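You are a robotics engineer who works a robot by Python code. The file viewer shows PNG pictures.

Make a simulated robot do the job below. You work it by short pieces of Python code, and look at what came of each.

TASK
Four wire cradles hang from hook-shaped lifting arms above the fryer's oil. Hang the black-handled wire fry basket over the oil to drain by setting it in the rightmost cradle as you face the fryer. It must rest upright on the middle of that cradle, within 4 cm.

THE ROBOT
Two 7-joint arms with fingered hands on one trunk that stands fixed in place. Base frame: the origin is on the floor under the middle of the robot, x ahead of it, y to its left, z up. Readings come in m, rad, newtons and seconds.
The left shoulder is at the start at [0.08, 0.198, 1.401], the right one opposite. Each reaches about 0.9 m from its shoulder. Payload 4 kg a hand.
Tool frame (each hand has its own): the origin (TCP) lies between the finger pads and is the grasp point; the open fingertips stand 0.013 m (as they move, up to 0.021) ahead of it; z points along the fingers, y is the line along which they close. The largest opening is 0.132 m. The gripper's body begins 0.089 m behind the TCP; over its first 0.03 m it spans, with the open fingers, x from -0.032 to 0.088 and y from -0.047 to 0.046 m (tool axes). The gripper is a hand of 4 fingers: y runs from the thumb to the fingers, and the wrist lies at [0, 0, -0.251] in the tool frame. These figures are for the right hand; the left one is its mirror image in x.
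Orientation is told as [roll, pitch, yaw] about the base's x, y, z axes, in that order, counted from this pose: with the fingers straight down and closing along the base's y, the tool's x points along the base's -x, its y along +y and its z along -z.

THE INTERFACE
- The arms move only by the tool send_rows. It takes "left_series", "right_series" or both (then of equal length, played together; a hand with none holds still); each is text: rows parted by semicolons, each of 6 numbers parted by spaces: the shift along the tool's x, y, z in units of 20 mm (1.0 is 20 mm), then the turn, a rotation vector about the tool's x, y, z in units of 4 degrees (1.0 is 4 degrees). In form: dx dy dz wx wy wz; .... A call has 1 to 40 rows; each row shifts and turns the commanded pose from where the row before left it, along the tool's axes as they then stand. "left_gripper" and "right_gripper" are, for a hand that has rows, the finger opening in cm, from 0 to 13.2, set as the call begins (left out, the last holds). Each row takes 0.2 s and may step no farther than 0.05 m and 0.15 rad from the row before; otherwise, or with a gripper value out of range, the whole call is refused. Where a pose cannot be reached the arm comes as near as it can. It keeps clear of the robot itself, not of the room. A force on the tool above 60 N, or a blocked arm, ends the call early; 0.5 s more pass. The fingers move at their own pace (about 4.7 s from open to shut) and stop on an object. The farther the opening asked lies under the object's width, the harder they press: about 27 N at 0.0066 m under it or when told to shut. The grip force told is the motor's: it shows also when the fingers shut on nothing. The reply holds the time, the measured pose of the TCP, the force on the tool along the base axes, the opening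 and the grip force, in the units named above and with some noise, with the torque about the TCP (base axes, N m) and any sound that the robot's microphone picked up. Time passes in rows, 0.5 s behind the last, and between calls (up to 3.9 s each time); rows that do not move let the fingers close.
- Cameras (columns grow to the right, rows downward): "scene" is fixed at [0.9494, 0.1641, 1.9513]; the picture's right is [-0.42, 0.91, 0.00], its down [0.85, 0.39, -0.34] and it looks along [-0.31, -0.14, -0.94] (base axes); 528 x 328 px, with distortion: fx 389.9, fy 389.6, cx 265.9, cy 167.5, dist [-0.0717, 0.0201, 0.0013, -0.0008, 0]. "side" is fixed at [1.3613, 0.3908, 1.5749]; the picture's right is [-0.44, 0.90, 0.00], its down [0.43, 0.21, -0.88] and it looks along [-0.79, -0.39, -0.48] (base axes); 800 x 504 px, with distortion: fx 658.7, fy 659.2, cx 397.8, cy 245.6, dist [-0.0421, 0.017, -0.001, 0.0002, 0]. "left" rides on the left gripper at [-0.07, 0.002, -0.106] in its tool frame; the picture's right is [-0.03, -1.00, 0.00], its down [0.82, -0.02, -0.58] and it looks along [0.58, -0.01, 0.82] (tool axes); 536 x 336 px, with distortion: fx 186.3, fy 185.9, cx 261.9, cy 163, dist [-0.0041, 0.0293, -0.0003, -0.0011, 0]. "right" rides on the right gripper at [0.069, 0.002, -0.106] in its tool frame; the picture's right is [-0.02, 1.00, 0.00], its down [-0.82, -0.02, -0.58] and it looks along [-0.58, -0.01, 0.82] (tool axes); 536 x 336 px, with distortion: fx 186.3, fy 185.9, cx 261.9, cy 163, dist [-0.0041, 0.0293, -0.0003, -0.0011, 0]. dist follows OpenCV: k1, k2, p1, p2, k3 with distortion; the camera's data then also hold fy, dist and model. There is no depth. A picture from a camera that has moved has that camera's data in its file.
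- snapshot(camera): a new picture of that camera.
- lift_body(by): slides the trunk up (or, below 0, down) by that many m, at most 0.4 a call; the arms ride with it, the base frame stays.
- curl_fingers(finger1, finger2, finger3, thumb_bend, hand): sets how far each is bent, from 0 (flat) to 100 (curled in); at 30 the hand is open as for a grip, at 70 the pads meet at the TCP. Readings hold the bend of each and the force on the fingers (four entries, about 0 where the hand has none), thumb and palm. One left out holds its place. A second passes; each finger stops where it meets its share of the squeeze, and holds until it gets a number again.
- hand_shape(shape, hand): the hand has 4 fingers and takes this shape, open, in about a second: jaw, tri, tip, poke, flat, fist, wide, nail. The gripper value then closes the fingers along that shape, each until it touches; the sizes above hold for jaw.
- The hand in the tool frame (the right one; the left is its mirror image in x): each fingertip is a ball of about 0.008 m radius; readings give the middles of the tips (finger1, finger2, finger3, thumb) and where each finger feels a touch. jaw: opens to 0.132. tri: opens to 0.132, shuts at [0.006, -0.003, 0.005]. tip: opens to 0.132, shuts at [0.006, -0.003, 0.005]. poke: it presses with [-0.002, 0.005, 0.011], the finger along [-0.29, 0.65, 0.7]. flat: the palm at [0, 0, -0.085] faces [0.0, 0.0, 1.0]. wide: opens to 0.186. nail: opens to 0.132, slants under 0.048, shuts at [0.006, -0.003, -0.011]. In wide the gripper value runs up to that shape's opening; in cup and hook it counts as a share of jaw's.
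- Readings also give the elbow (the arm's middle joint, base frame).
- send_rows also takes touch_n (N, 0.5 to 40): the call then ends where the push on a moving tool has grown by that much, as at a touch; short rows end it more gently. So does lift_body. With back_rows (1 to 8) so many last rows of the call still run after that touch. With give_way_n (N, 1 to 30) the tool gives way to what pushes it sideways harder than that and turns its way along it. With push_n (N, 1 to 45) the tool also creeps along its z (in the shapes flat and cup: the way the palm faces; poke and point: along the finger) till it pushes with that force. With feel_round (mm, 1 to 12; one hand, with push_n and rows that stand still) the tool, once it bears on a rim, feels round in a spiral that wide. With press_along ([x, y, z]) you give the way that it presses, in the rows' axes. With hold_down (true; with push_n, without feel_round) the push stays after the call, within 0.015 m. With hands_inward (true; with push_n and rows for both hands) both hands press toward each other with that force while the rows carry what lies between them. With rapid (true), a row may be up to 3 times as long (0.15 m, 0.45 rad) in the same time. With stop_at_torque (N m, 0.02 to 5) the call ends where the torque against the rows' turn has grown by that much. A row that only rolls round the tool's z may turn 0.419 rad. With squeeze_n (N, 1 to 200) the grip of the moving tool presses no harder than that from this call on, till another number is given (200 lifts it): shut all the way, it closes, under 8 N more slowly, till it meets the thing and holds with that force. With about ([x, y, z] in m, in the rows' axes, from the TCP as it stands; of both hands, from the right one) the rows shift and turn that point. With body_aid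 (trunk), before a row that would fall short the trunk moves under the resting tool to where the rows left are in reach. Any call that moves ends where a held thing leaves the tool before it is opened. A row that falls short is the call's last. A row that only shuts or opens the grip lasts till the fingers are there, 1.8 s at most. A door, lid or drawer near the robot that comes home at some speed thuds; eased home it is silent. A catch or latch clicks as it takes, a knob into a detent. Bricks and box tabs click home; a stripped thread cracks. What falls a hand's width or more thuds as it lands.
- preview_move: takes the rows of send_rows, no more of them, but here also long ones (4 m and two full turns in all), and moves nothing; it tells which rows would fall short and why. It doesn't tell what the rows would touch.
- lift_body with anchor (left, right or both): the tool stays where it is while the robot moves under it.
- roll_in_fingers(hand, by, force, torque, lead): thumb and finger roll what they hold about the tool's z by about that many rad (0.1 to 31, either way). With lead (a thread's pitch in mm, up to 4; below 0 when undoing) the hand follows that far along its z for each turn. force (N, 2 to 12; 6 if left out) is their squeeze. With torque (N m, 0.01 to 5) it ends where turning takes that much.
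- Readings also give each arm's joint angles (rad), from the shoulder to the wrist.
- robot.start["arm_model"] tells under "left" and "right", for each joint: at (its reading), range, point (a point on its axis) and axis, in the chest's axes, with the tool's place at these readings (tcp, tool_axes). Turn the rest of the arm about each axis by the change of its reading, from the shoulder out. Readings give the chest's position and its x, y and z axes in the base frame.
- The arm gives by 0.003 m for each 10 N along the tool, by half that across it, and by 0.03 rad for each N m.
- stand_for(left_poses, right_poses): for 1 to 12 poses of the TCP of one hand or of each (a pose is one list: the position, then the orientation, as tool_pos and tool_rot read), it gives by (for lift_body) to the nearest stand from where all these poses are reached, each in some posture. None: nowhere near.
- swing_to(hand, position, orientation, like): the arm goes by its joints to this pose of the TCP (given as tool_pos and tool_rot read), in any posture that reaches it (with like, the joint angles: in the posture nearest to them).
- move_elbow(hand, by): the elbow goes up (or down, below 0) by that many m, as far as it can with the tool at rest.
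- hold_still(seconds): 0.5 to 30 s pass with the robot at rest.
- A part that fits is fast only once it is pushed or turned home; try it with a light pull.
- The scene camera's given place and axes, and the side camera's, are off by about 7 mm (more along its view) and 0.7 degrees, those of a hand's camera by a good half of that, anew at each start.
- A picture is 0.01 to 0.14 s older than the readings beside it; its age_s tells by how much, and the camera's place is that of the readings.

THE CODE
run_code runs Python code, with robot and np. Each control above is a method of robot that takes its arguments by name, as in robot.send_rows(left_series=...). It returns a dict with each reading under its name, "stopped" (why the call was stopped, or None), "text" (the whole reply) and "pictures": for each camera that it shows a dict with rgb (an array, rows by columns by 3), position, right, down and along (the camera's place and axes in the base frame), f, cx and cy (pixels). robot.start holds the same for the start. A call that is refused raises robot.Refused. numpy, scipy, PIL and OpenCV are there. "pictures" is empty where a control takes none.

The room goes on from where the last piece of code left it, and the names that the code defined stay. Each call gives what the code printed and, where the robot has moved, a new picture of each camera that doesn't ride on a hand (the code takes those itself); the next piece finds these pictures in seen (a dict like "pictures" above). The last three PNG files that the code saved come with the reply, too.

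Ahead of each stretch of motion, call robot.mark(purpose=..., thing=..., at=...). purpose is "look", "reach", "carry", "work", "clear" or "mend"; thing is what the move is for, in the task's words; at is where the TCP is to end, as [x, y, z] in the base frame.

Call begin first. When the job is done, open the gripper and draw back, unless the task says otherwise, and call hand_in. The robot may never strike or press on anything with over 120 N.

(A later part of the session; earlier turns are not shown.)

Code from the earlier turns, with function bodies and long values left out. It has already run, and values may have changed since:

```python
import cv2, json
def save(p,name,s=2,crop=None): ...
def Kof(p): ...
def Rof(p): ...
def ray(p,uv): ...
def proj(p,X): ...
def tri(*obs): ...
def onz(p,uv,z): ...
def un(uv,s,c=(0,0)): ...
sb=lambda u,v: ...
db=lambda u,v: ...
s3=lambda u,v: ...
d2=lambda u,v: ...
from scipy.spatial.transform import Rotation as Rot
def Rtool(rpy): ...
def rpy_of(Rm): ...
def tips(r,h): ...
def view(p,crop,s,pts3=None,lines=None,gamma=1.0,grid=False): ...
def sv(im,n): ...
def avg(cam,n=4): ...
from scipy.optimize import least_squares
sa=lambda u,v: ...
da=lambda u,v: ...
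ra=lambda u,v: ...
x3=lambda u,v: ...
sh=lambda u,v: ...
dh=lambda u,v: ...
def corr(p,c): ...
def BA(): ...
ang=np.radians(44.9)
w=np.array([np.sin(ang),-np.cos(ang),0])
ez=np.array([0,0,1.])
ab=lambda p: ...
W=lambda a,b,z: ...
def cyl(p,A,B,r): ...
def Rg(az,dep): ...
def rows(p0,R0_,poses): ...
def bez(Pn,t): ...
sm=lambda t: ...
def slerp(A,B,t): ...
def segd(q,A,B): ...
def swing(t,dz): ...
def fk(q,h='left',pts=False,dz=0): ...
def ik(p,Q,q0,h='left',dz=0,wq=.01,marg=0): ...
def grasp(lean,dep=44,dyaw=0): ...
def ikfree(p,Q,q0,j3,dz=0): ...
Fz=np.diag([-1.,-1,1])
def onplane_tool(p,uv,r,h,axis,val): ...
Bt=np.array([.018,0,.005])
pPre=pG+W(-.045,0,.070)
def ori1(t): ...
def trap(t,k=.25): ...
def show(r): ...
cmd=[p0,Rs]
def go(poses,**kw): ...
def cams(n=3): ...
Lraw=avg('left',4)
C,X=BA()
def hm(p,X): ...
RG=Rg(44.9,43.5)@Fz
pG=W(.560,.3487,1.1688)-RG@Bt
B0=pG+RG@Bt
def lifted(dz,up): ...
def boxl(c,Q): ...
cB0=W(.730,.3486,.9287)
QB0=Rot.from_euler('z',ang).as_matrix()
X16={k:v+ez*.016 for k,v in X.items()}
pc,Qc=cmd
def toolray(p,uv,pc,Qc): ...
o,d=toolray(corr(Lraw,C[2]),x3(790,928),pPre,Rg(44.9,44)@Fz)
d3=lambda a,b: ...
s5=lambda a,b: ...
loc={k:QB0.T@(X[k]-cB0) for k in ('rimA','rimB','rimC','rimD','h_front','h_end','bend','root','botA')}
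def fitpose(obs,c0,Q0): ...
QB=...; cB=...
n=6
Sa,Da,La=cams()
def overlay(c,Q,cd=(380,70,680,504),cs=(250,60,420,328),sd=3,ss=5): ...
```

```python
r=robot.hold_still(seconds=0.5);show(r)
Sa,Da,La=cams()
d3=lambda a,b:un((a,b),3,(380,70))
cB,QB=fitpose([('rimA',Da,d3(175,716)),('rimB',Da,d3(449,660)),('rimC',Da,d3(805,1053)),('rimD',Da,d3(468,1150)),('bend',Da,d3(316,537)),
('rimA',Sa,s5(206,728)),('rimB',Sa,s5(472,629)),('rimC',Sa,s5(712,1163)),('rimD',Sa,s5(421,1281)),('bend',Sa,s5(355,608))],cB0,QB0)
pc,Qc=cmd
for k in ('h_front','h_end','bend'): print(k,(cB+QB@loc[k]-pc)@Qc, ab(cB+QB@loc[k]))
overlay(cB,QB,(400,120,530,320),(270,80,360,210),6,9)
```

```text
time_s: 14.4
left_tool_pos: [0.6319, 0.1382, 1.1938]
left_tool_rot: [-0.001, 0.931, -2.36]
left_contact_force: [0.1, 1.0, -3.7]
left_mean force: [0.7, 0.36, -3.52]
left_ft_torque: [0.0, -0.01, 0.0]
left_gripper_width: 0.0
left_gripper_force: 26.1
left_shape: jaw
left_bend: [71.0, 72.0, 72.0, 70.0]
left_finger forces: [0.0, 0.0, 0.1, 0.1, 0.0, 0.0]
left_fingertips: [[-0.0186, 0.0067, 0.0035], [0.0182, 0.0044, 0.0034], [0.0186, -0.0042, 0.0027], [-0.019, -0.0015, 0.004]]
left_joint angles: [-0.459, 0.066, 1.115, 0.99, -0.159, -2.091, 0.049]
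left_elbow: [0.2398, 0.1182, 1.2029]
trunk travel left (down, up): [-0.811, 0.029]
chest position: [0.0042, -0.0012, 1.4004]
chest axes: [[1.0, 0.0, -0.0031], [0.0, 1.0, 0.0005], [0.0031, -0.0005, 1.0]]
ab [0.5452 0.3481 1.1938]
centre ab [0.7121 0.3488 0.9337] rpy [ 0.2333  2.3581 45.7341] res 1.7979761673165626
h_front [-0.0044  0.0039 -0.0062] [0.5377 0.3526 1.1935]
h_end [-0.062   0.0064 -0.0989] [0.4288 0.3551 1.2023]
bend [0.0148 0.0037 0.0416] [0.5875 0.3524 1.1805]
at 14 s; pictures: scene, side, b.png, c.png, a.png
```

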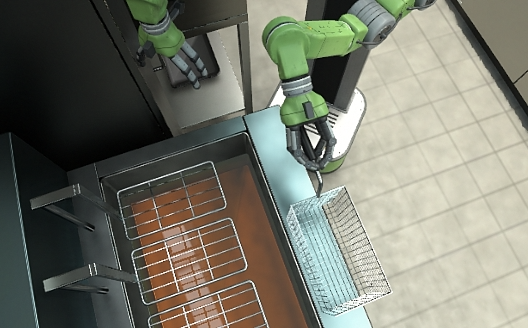

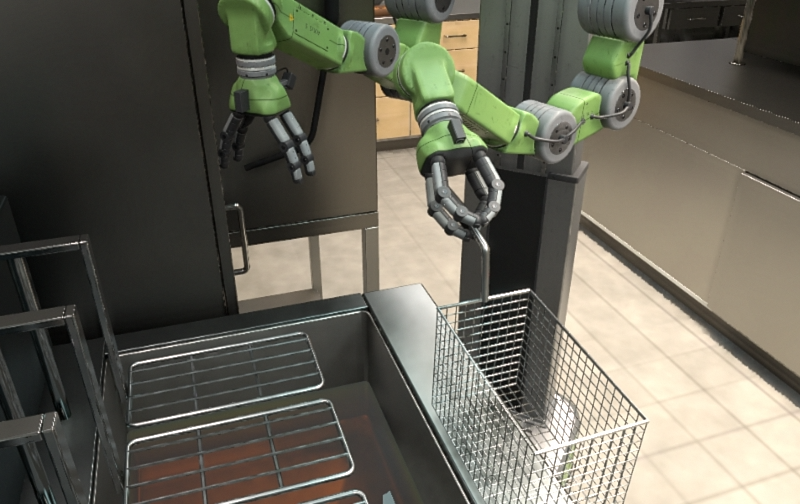

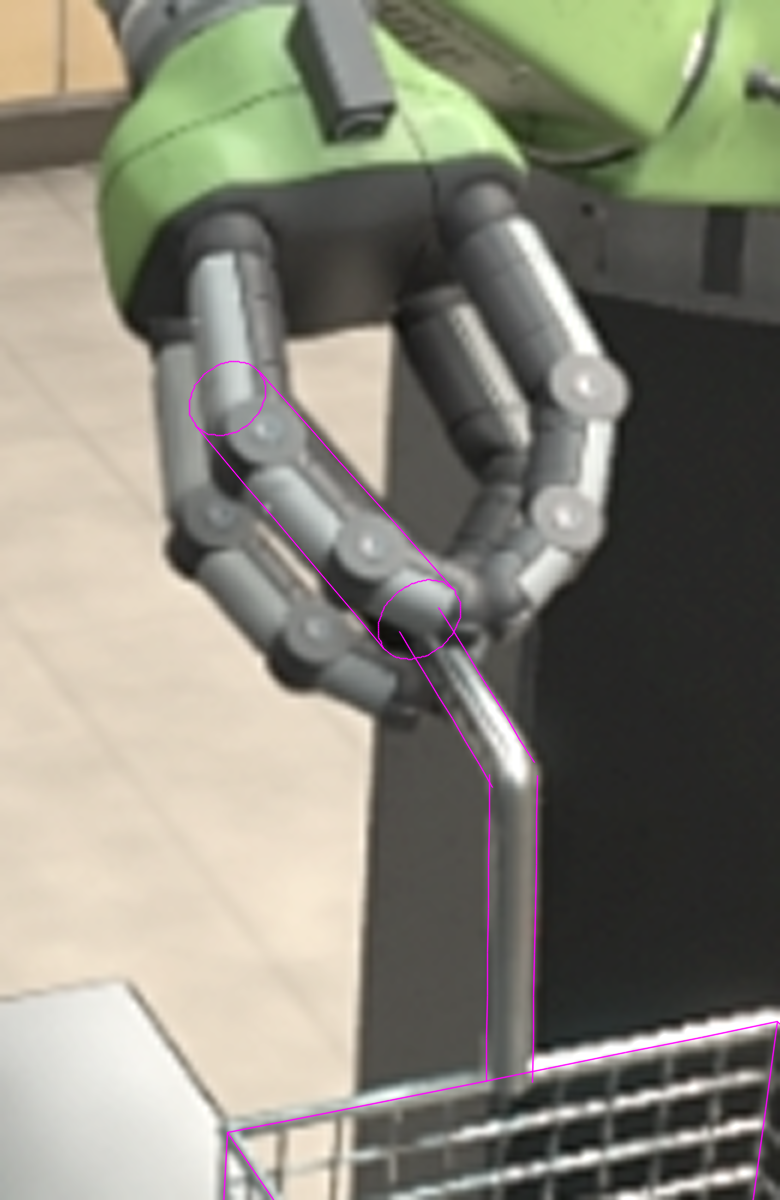

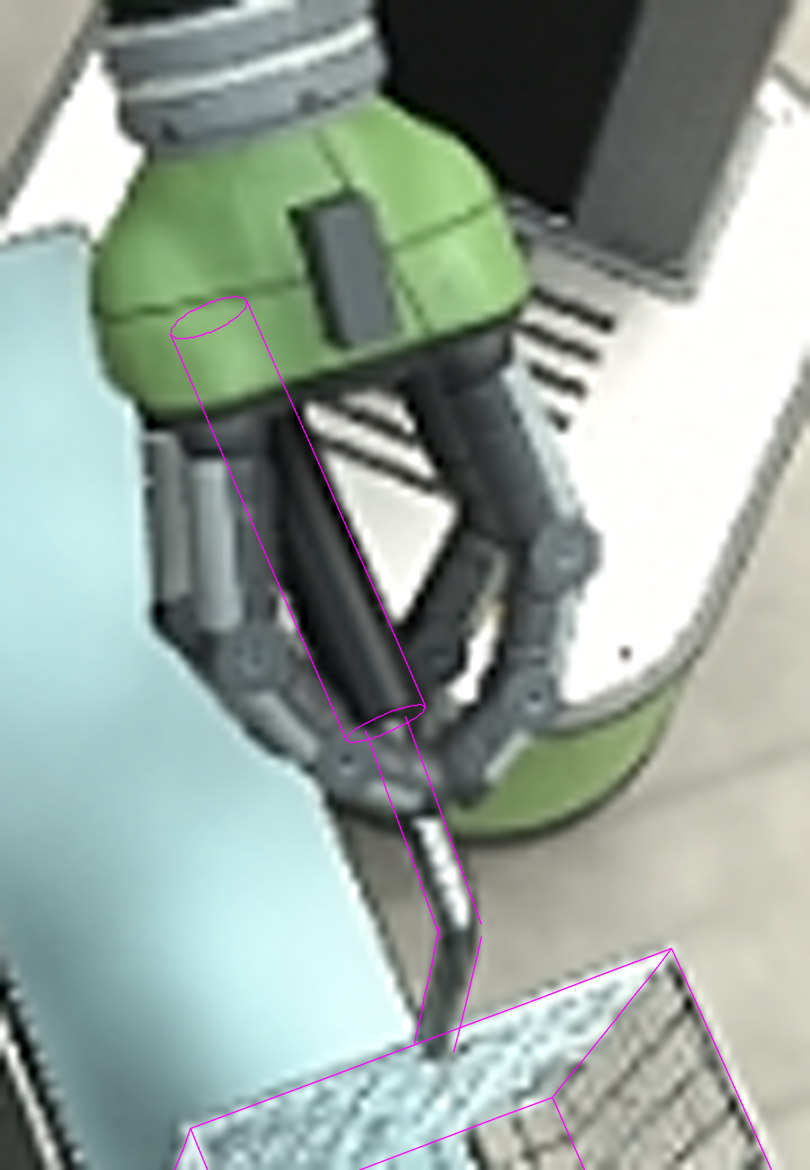

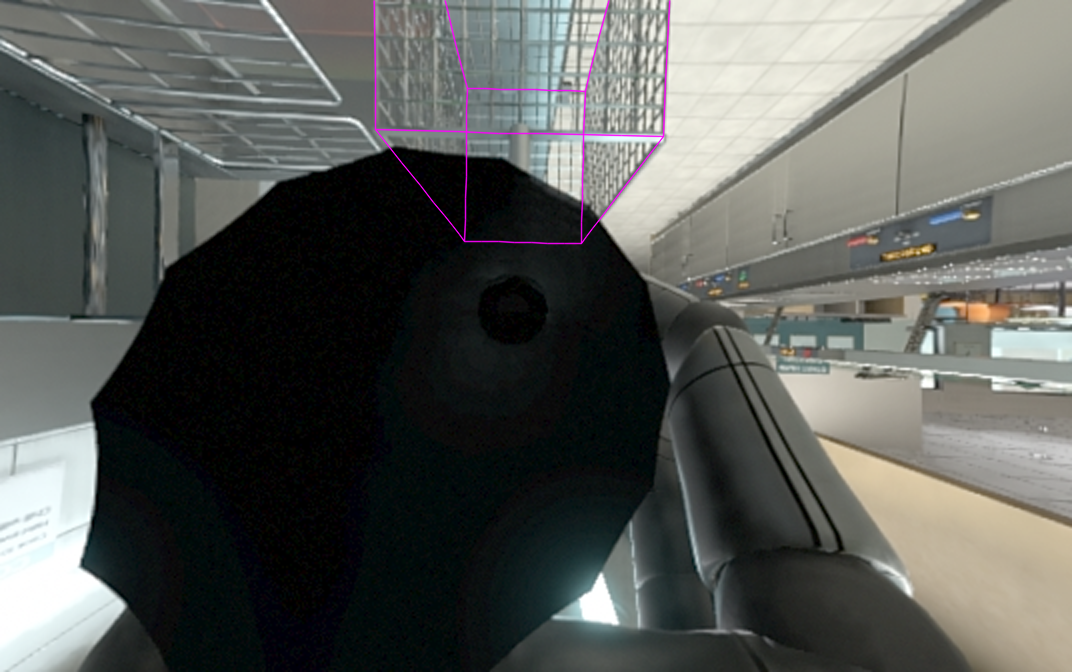

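```python
Bl=np.array([-.0188,.0026,.0037])
pc,Qc=cmd;Bc=pc+Qc@Bl;print(ab(Bc))
def hp(B,dep,az=44.9):
    Q=Rg(az,dep)@Fz;return B-Q@Bl,Q
B1=W(.5215,.352,1.1612)
n=7
path=[hp(bez([Bc,W(.526,.352,1.1625),B1],sm(i/n)),36.5+(24-36.5)*sm(i/n),44.9+1.2*sm(i/n)) for i in range(1,n+1)]
def swing2(t,B,dep,c0,c1,az=46.1,turn=-90.8):
    Rz=Rot.from_euler('z',np.radians(turn)*t).as_matrix()
    return hp(c0+(c1-c0)*t+Rz@(B-c0),dep,az+turn*t)
rest=[swing2(t,B1+ez*.07,16,W(.712,.349,0),W(.435,.683,0)) for t in np.linspace(0,1,7)]+[swing2(1,B1+ez*.02,22,W(.712,.349,0),W(.435,.683,0))]
pv=robot.preview_move(left_series=rows(pc,Qc,path+rest))['text'];print(pv)
if pv.startswith('every'):
    robot.mark(purpose='mend',thing='grip on the black handle of the wire fry basket',at=path[-1][0].round(4).tolist())
    r=go(path)
    Sa,Da,La=cams()
    cB1=W(.712,.3488,.9287);QB1=Rot.from_euler('z',np.radians(45.7)).as_matrix()
    overlay(cB1,QB1,(400,120,670,480),(270,80,400,328),4,6)
```

```text
[0.5371 0.3513 1.176 ]
every row is in reach
left fingertips at the last pose, as now bent (base frame): [[0.652, -0.046, 1.183], [0.662, -0.053, 1.217], [0.669, -0.047, 1.217], [0.658, -0.039, 1.182]]
time_s: 16.1
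left_tool_pos: [0.6188, 0.1243, 1.1814]
left_tool_rot: [-0.012, 1.147, -2.349]
left_contact_force: [0.7, 1.3, -0.8]
left_ft_torque: [-0.2, 0.23, -0.03]
left_gripper_width: 0.0
left_gripper_force: 26.9
left_shape: jaw
left_bend: [71.0, 72.0, 72.0, 70.0]
left_finger forces: [0.1, 0.0, 0.0, 0.0, 0.1, 3.2]
left_fingertips: [[-0.0186, 0.0067, 0.0035], [0.0182, 0.0044, 0.0034], [0.0186, -0.0042, 0.0027], [-0.019, -0.0015, 0.004]]
left_joint angles: [-0.564, -0.016, 1.037, 1.037, -0.469, -1.955, 0.113]
left_elbow: [0.215, 0.1122, 1.1749]
left joints allow a turn about the tool's z of: [3.142, -2.967]
trunk travel left (down, up): [-0.811, 0.029]
chest position: [0.0038, -0.0012, 1.4004]
chest axes: [[1.0, 0.0, -0.0029], [0.0, 1.0, 0.0005], [0.0029, -0.0005, 1.0]]
ab [0.5261 0.3487 1.1814]
at 16 s; pictures: scene, side, b.png, c.png, a.png
```

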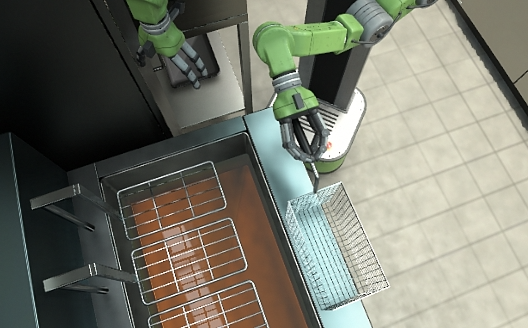

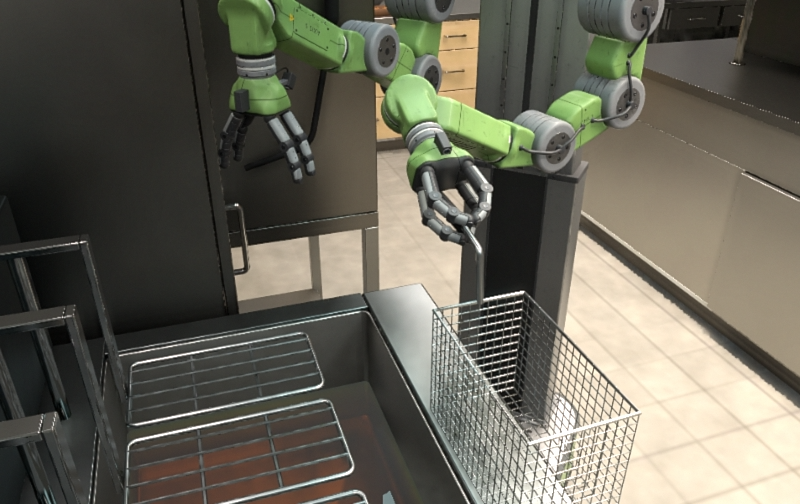

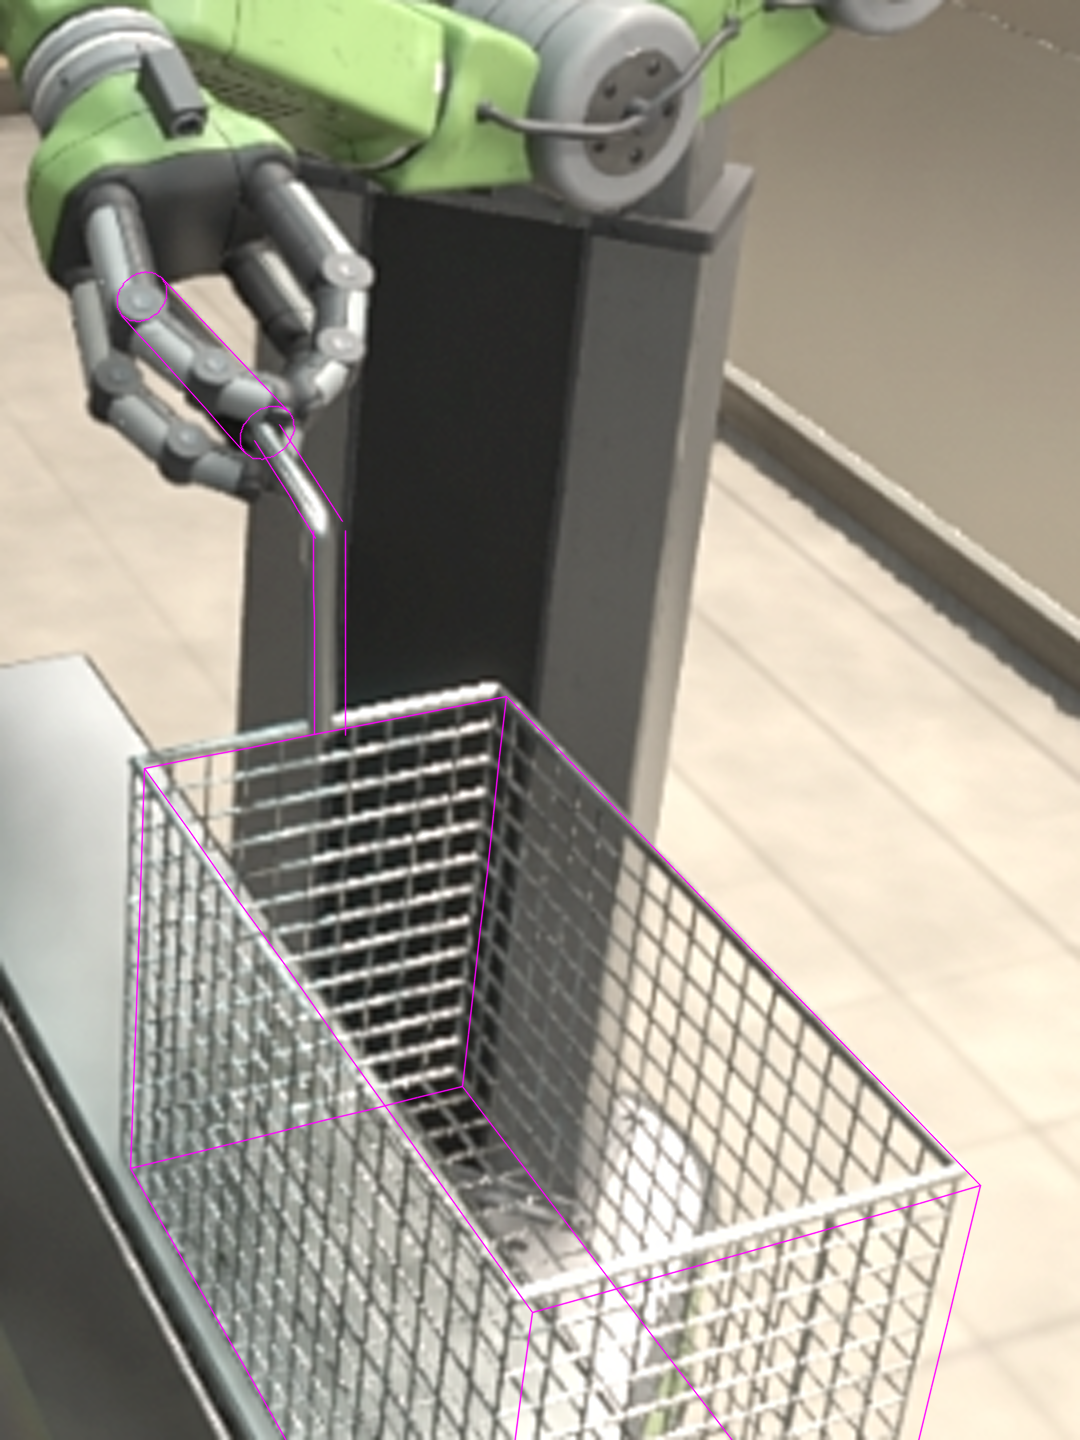

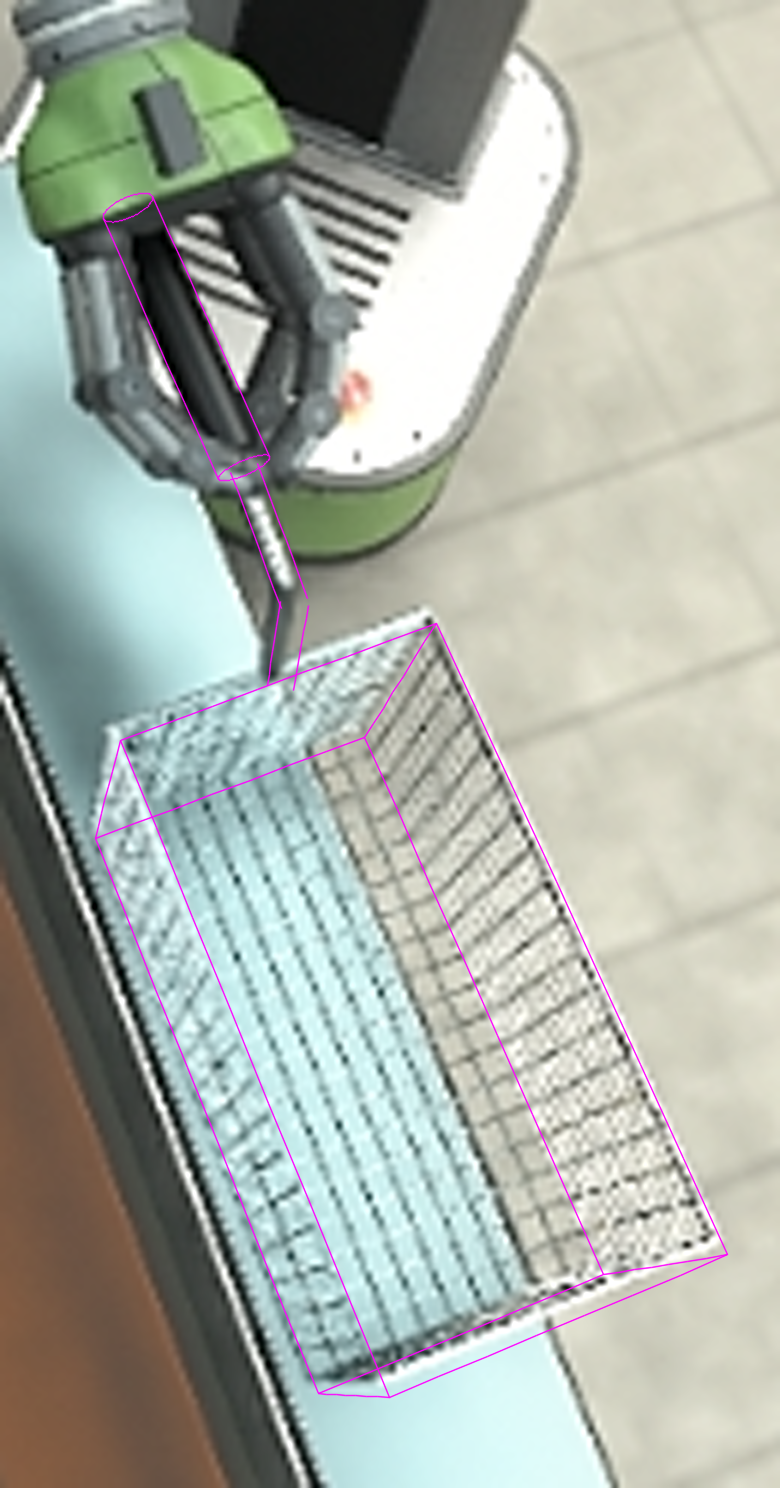

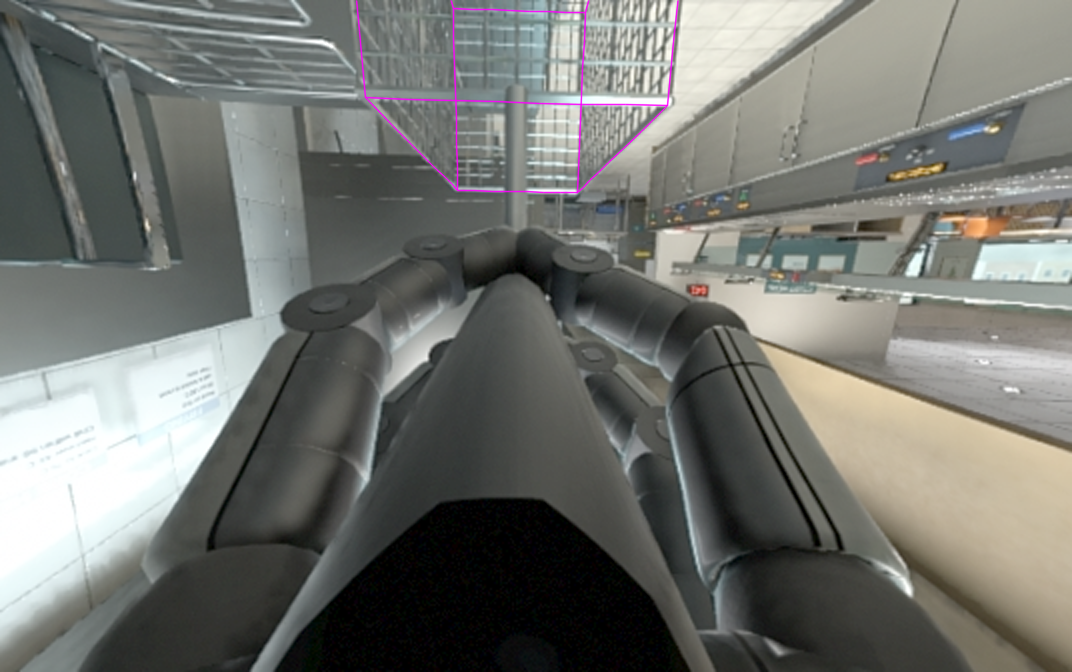

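```python
d4=lambda a,b:un((a,b),4,(400,120));s6=lambda a,b:un((a,b),6,(270,80));l2=lambda a,b:un((a,b),2)
cB,QB=fitpose([('rimA',Da,d4(136,760)),('rimB',Da,d4(497,688)),('rimC',Da,d4(961,1170)),('rimD',Da,d4(518,1296)),('bend',Da,d4(320,520)),
('rimA',Sa,s6(112,730)),('rimB',Sa,s6(428,611)),('rimC',Sa,s6(718,1243)),('rimD',Sa,s6(378,1380)),('bend',Sa,s6(286,590)),
('rimA',La,l2(360,93)),('rimB',La,l2(670,100)),('rimC',La,l2(578,192)),('rimD',La,l2(456,188))],cB0,QB0)
pc,Qc=np.array(r['left_tool_pos']),Rtool(r['left_tool_rot'])
for k in ('h_front','h_end','bend'): print(k,(cB+QB@loc[k]-pc)@Qc, ab(cB+QB@loc[k]))
print(ab(pc+Qc@Bl),ab(cmd[0]+cmd[1]@Bl))
overlay(cB,QB,(410,160,510,280),(270,95,345,200),9,11)
Xn={k:cB+QB@v for k,v in loc.items()}
sv(view(La,(100,80,420,336),4,tips(r,'left'),lines=hm(La,Xn),gamma=.5),'a.png')
Ra_=corr(avg('right',2),C[3]);print(proj(Ra_,[Xn['h_front'],Xn['h_end']]))
```

```text
centre ab [0.7065 0.3499 0.9289] rpy [-0.1469  0.0603 45.8206] res 1.3248924293355913
h_front [-0.0017  0.0037 -0.004 ] [0.5218 0.3526 1.1815]
h_end [-0.0426  0.0042 -0.1053] [0.4127 0.3552 1.1859]
bend [0.009  0.0046 0.0463] [0.5721 0.3523 1.1705]
[0.5218 0.3513 1.1627] [0.5215 0.352  1.1612]
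[[1052.4433  254.7548]
 [1271.2245  121.6232]]
at 16 s; pictures: b.png, c.png, a.png
```

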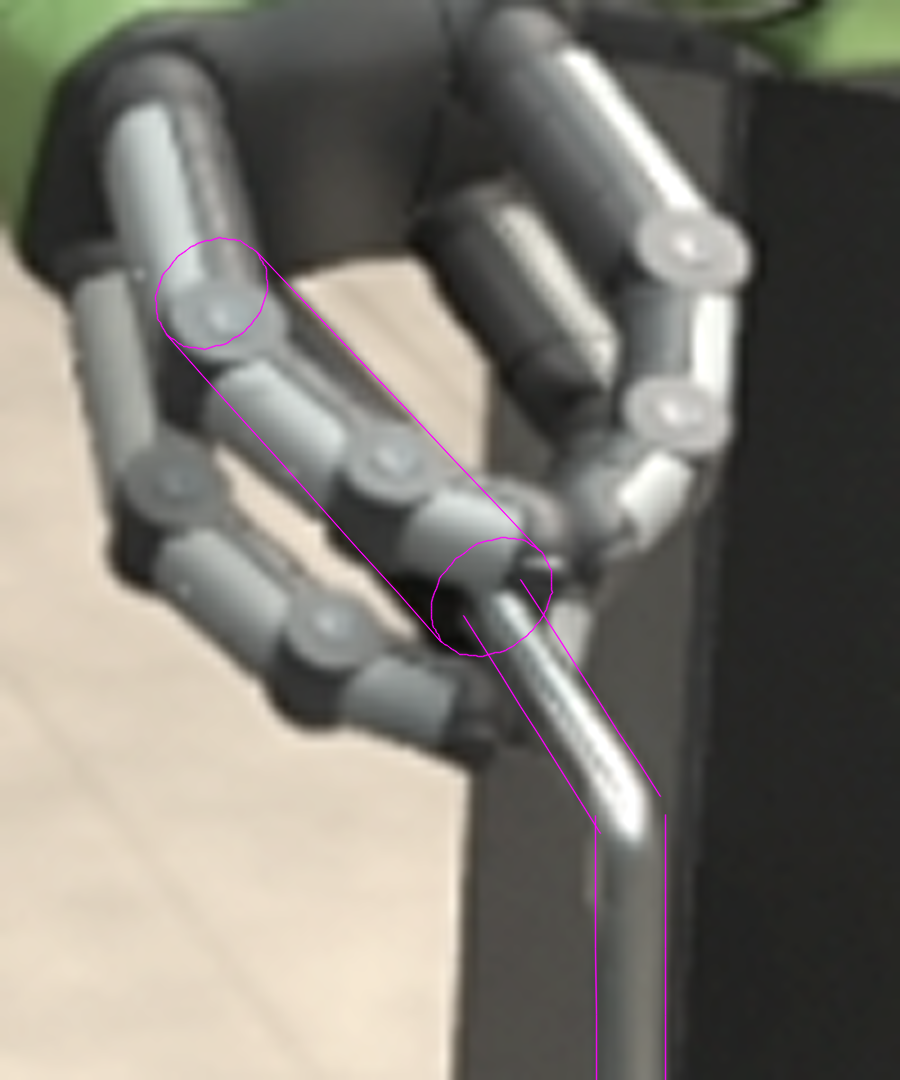

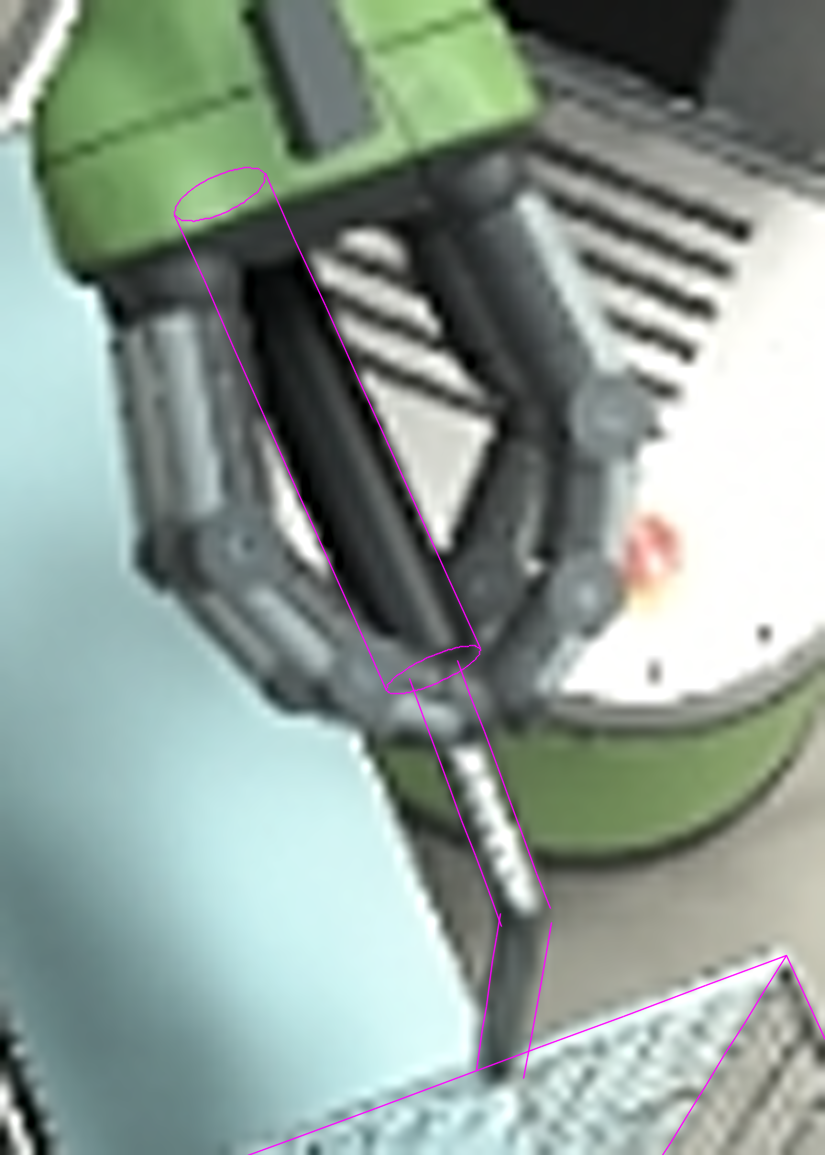

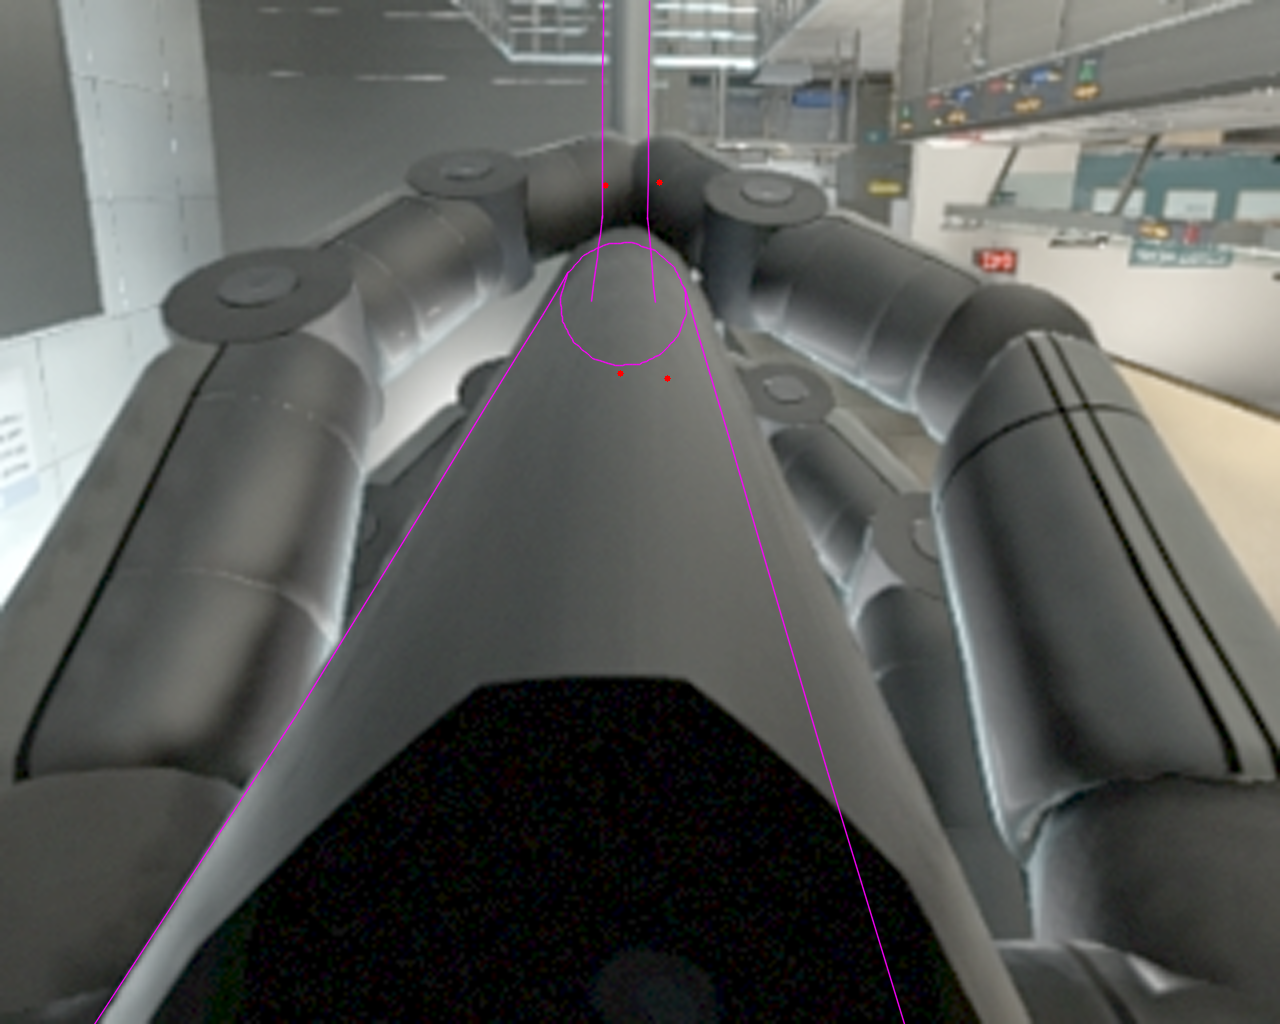

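```python
robot.mark(purpose='carry',thing='wire fry basket to the rightmost cradle',at=W(.435,.503,1.203).round(4).tolist())
n=8
r=go([hp(B1+ez*.022*sm(i/n),24-3.5*sm(i/n*1.3),46.1) for i in range(1,n+1)])
Sa,Da,La=cams()
cB1,QB1=cB,QB
overlay(cB1+ez*.02,QB1,(400,120,670,480),(270,80,400,328),4,6)
```

```text
time_s: 18.3
left_tool_pos: [0.6158, 0.1228, 1.2024]
left_tool_rot: [-0.009, 1.212, -2.347]
left_contact_force: [0.3, 0.4, -5.6]
left_ft_torque: [-0.65, 0.65, 0.01]
left_gripper_width: 0.0
left_gripper_force: 27.5
left_shape: jaw
left_bend: [71.0, 72.0, 72.0, 70.0]
left_finger forces: [0.0, 0.1, 0.0, 0.0, 0.1, 9.5]
left_fingertips: [[-0.0186, 0.0067, 0.0035], [0.0182, 0.0044, 0.0034], [0.0186, -0.0042, 0.0027], [-0.019, -0.0015, 0.004]]
left_joint angles: [-0.586, -0.021, 1.042, 1.054, -0.543, -1.941, 0.098]
left_elbow: [0.2127, 0.1093, 1.1759]
left joints allow a turn about the tool's z of: [3.142, -2.967]
trunk travel left (down, up): [-0.811, 0.029]
chest position: [0.0045, -0.0011, 1.4004]
chest axes: [[1.0, 0.0, -0.0034], [0.0, 1.0, 0.0004], [0.0034, -0.0004, 1.0]]
ab [0.5229 0.3477 1.2024]
at 18 s; pictures: scene, side, b.png, c.png, a.png
```

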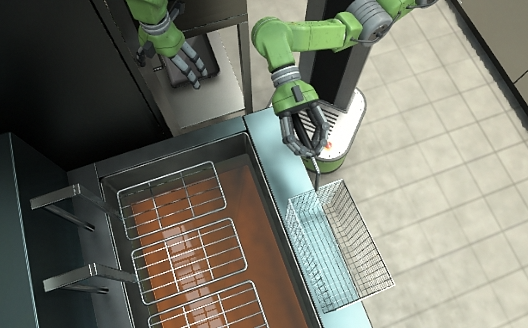

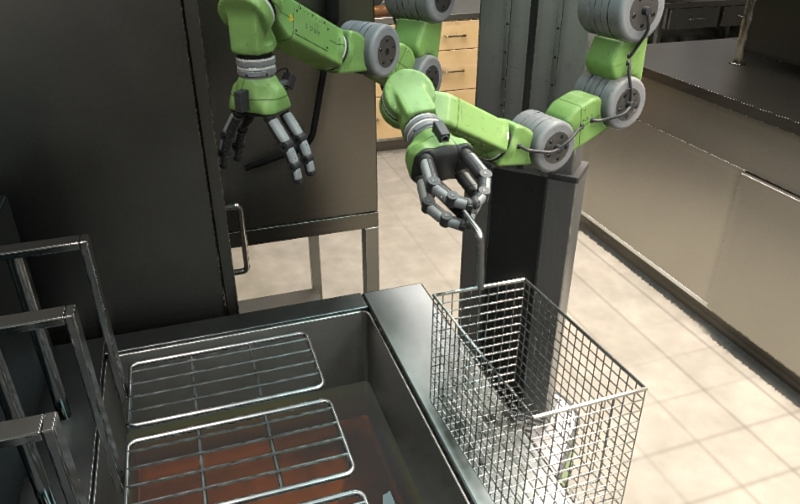

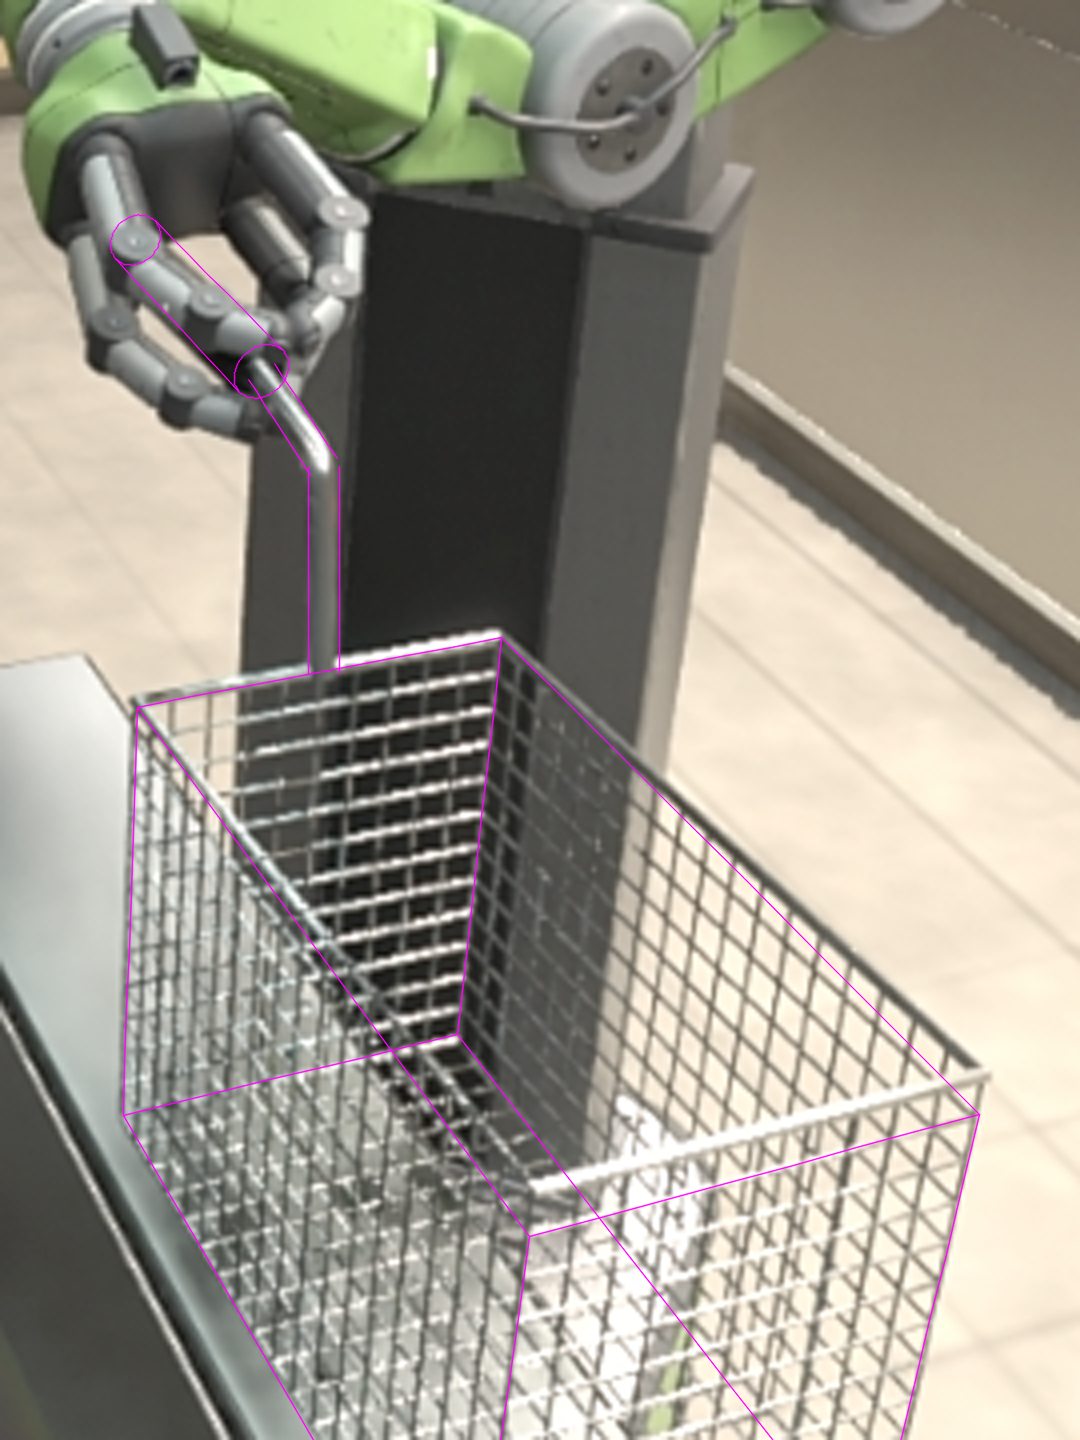

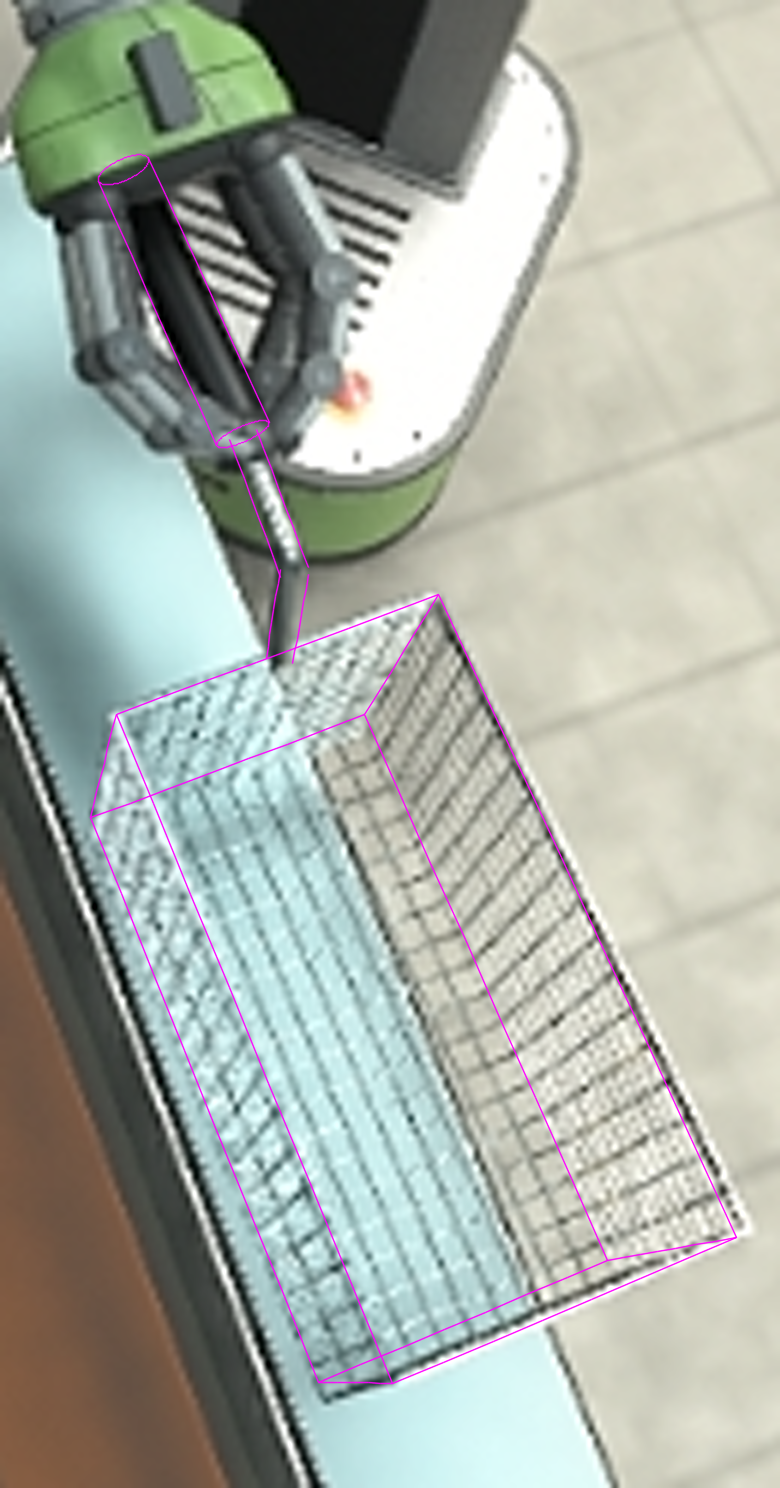

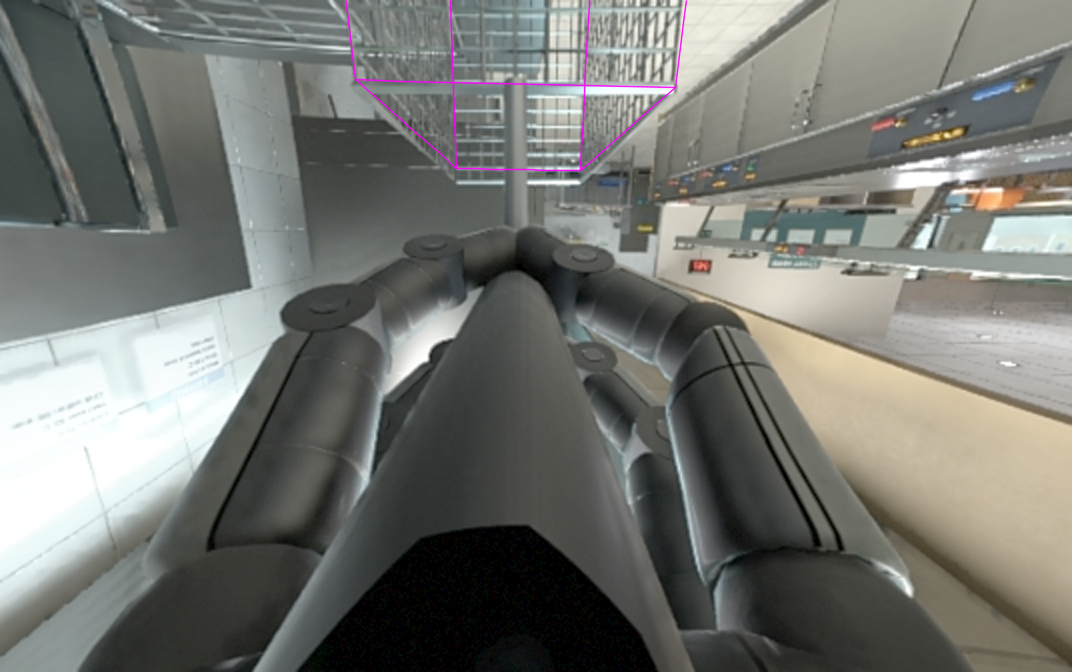

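```python
cB,QB=fitpose([('rimA',Da,d4(136,702)),('rimB',Da,d4(499,633)),('rimC',Da,d4(984,1075)),('rimD',Da,d4(536,1188)),('bend',Da,d4(320,461)),
('rimA',Sa,s6(116,716)),('rimB',Sa,s6(438,596)),('rimC',Sa,s6(747,1234)),('rimD',Sa,s6(393,1378)),('bend',Sa,s6(291,566)),
('rimA',La,l2(359,83)),('rimB',La,l2(672,91)),('rimC',La,l2(579,183)),('rimD',La,l2(456,181))],cB0,QB0)
pm,Qm=np.array(r['left_tool_pos']),Rtool(r['left_tool_rot'])
for k in ('h_front','h_end'): print(k,(cB+QB@loc[k]-pm)@Qm)
Lnew=avg('left',3)
g=lambda p:cv2.cvtColor(p['rgb'],cv2.COLOR_RGB2GRAY).astype(np.float32)
print('creep px',cv2.phaseCorrelate(g(La)[0:100,170:345],g(Lnew)[0:100,170:345]),cv2.phaseCorrelate(g(La)[230:330,170:345],g(Lnew)[230:330,170:345]))
pc,Qc=cmd
tB,tQ=QB.T@(pc-cB),QB.T@Qc      # commanded tool pose in the basket's frame
def tool_for(c,yaw,pitch,roll=0):
    Q=Rot.from_euler('xyz',[roll,pitch,yaw],degrees=True).as_matrix();return c+Q@tB,Q@tQ
e0=Rot.from_matrix(QB).as_euler('xyz',degrees=True);a0=ab(cB)
n=28;path=[];q=np.array(r['left_joint angles'])
for i in range(1,n+1):
    s=i/n;t=trap((s-.08)/.92,.33)
    z=a0[2]+(1.0-a0[2])*sm(s/.3)+(.976-1.0)*sm((s-.72)/.28)
    c=W(a0[0]+(.435-a0[0])*t,a0[1]+(.676-a0[1])*t,z);yaw=e0[2]+(-45.1-e0[2])*t;pit=e0[1]*(1-sm(s/.35))
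    path.append(tool_for(c,yaw,pit,e0[0]))
    V=np.array([ab(l[0]) for l in boxl(c,Rot.from_euler('xyz',[0,pit,yaw],degrees=True).as_matrix())])
    q,e1,e2=ik(*path[-1],q)
    print(i,ab(path[-1][0]),'max b %.3f min z %.3f min a %.3f'%(V[:,1].max(),V[:,2].min(),V[:,0].min()),q.round(2))
print(robot.preview_move(left_series=rows(pc,Qc,path+[tool_for(W(.435,.683,.948),-45.1,0)]))['text'])
```

```text
centre ab [0.7145 0.3509 0.9565] rpy [-0.4334 -2.6153 45.9441] res 2.2421168980796438
h_front [-0.0037  0.0051 -0.0037]
h_end [-0.0427  0.0059 -0.1057]
creep px ((0.006581879722759254, -0.008455960457091294), 0.9982972749869029) ((0.013256113148557347, -0.010366856003166447), 0.9985628747940063)
1 [0.5249 0.3493 1.2041] max b 0.419 min z 0.953 min a 0.580 [-0.58 -0.    1.03  1.04 -0.54 -1.93  0.09]
2 [0.5258 0.3493 1.2093] max b 0.419 min z 0.958 min a 0.581 [-0.57  0.    1.04  1.04 -0.53 -1.94  0.09]
3 [0.5265 0.3493 1.2167] max b 0.420 min z 0.965 min a 0.581 [-0.57  0.01  1.05  1.04 -0.52 -1.94  0.07]
4 [0.5258 0.3496 1.2254] max b 0.421 min z 0.973 min a 0.581 [-0.57  0.01  1.07  1.05 -0.51 -1.95  0.04]
5 [0.5234 0.3501 1.2344] max b 0.428 min z 0.982 min a 0.576 [-0.57 -0.    1.09  1.07 -0.49 -1.95  0.  ]
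6 [0.5193 0.3509 1.2426] max b 0.440 min z 0.989 min a 0.569 [-0.57 -0.02  1.12  1.1  -0.47 -1.94 -0.04]
7 [0.5137 0.3521 1.2491] max b 0.455 min z 0.996 min a 0.559 [-0.58 -0.05  1.14  1.14 -0.45 -1.93 -0.09]
8 [0.5065 0.3538 1.253 ] max b 0.473 min z 0.999 min a 0.547 [-0.59 -0.09  1.17  1.18 -0.43 -1.9  -0.15]
9 [0.4981 0.356  1.2538] max b 0.494 min z 1.000 min a 0.533 [-0.59 -0.14  1.19  1.23 -0.4  -1.86 -0.21]
10 [0.4886 0.3587 1.254 ] max b 0.519 min z 1.000 min a 0.517 [-0.6  -0.2   1.21  1.29 -0.37 -1.82 -0.28]
11 [0.4788 0.3622 1.254 ] max b 0.545 min z 1.000 min a 0.500 [-0.6  -0.26  1.22  1.36 -0.34 -1.76 -0.36]
12 [0.4701 0.3664 1.254 ] max b 0.572 min z 1.000 min a 0.483 [-0.59 -0.32  1.23  1.42 -0.28 -1.7  -0.45]
13 [0.4627 0.3713 1.254 ] max b 0.598 min z 1.000 min a 0.468 [-0.57 -0.36  1.24  1.47 -0.22 -1.64 -0.54]
14 [0.4565 0.3771 1.254 ] max b 0.623 min z 1.000 min a 0.453 [-0.54 -0.4   1.25  1.5  -0.15 -1.58 -0.64]
15 [0.4515 0.3839 1.254 ] max b 0.646 min z 1.000 min a 0.440 [-0.51 -0.42  1.25  1.53 -0.06 -1.53 -0.74]
16 [0.4475 0.3918 1.254 ] max b 0.669 min z 1.000 min a 0.428 [-0.47 -0.43  1.25  1.55  0.05 -1.48 -0.85]
17 [0.4445 0.4008 1.254 ] max b 0.690 min z 1.000 min a 0.417 [-0.42 -0.43  1.25  1.54  0.16 -1.44 -0.96]
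18 [0.4423 0.4111 1.254 ] max b 0.710 min z 1.000 min a 0.408 [-0.37 -0.41  1.25  1.53  0.29 -1.42 -1.08]
19 [0.4409 0.4227 1.254 ] max b 0.729 min z 1.000 min a 0.399 [-0.33 -0.38  1.24  1.49  0.42 -1.4  -1.19]
20 [0.4401 0.4355 1.254 ] max b 0.746 min z 1.000 min a 0.391 [-0.29 -0.33  1.23  1.44  0.55 -1.4  -1.29]
21 [0.4397 0.4481 1.2532] max b 0.761 min z 0.999 min a 0.385 [-0.25 -0.27  1.21  1.39  0.66 -1.4  -1.38]
22 [0.4397 0.46   1.2506] max b 0.773 min z 0.997 min a 0.380 [-0.23 -0.22  1.18  1.34  0.76 -1.4  -1.46]
23 [0.4397 0.4708 1.2468] max b 0.782 min z 0.993 min a 0.376 [-0.21 -0.16  1.16  1.29  0.84 -1.4  -1.53]
24 [0.4398 0.48   1.2423] max b 0.790 min z 0.988 min a 0.374 [-0.2  -0.12  1.13  1.24  0.9  -1.4  -1.59]
25 [0.4399 0.4875 1.2378] max b 0.795 min z 0.984 min a 0.372 [-0.19 -0.08  1.11  1.21  0.94 -1.4  -1.63]
26 [0.44   0.493  1.2339] max b 0.799 min z 0.980 min a 0.370 [-0.18 -0.05  1.09  1.18  0.97 -1.4  -1.67]
27 [0.44   0.4964 1.2311] max b 0.801 min z 0.977 min a 0.369 [-0.18 -0.04  1.07  1.17  0.99 -1.39 -1.69]
28 [0.4401 0.4975 1.23  ] max b 0.802 min z 0.976 min a 0.369 [-0.18 -0.03  1.07  1.16  1.   -1.39 -1.7 ]
every row is in reach
left fingertips at the last pose, as now bent (base frame): [[0.658, -0.05, 1.185], [0.669, -0.059, 1.218], [0.675, -0.052, 1.218], [0.664, -0.044, 1.184]]
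at 18 s; pictures: scene, side
```

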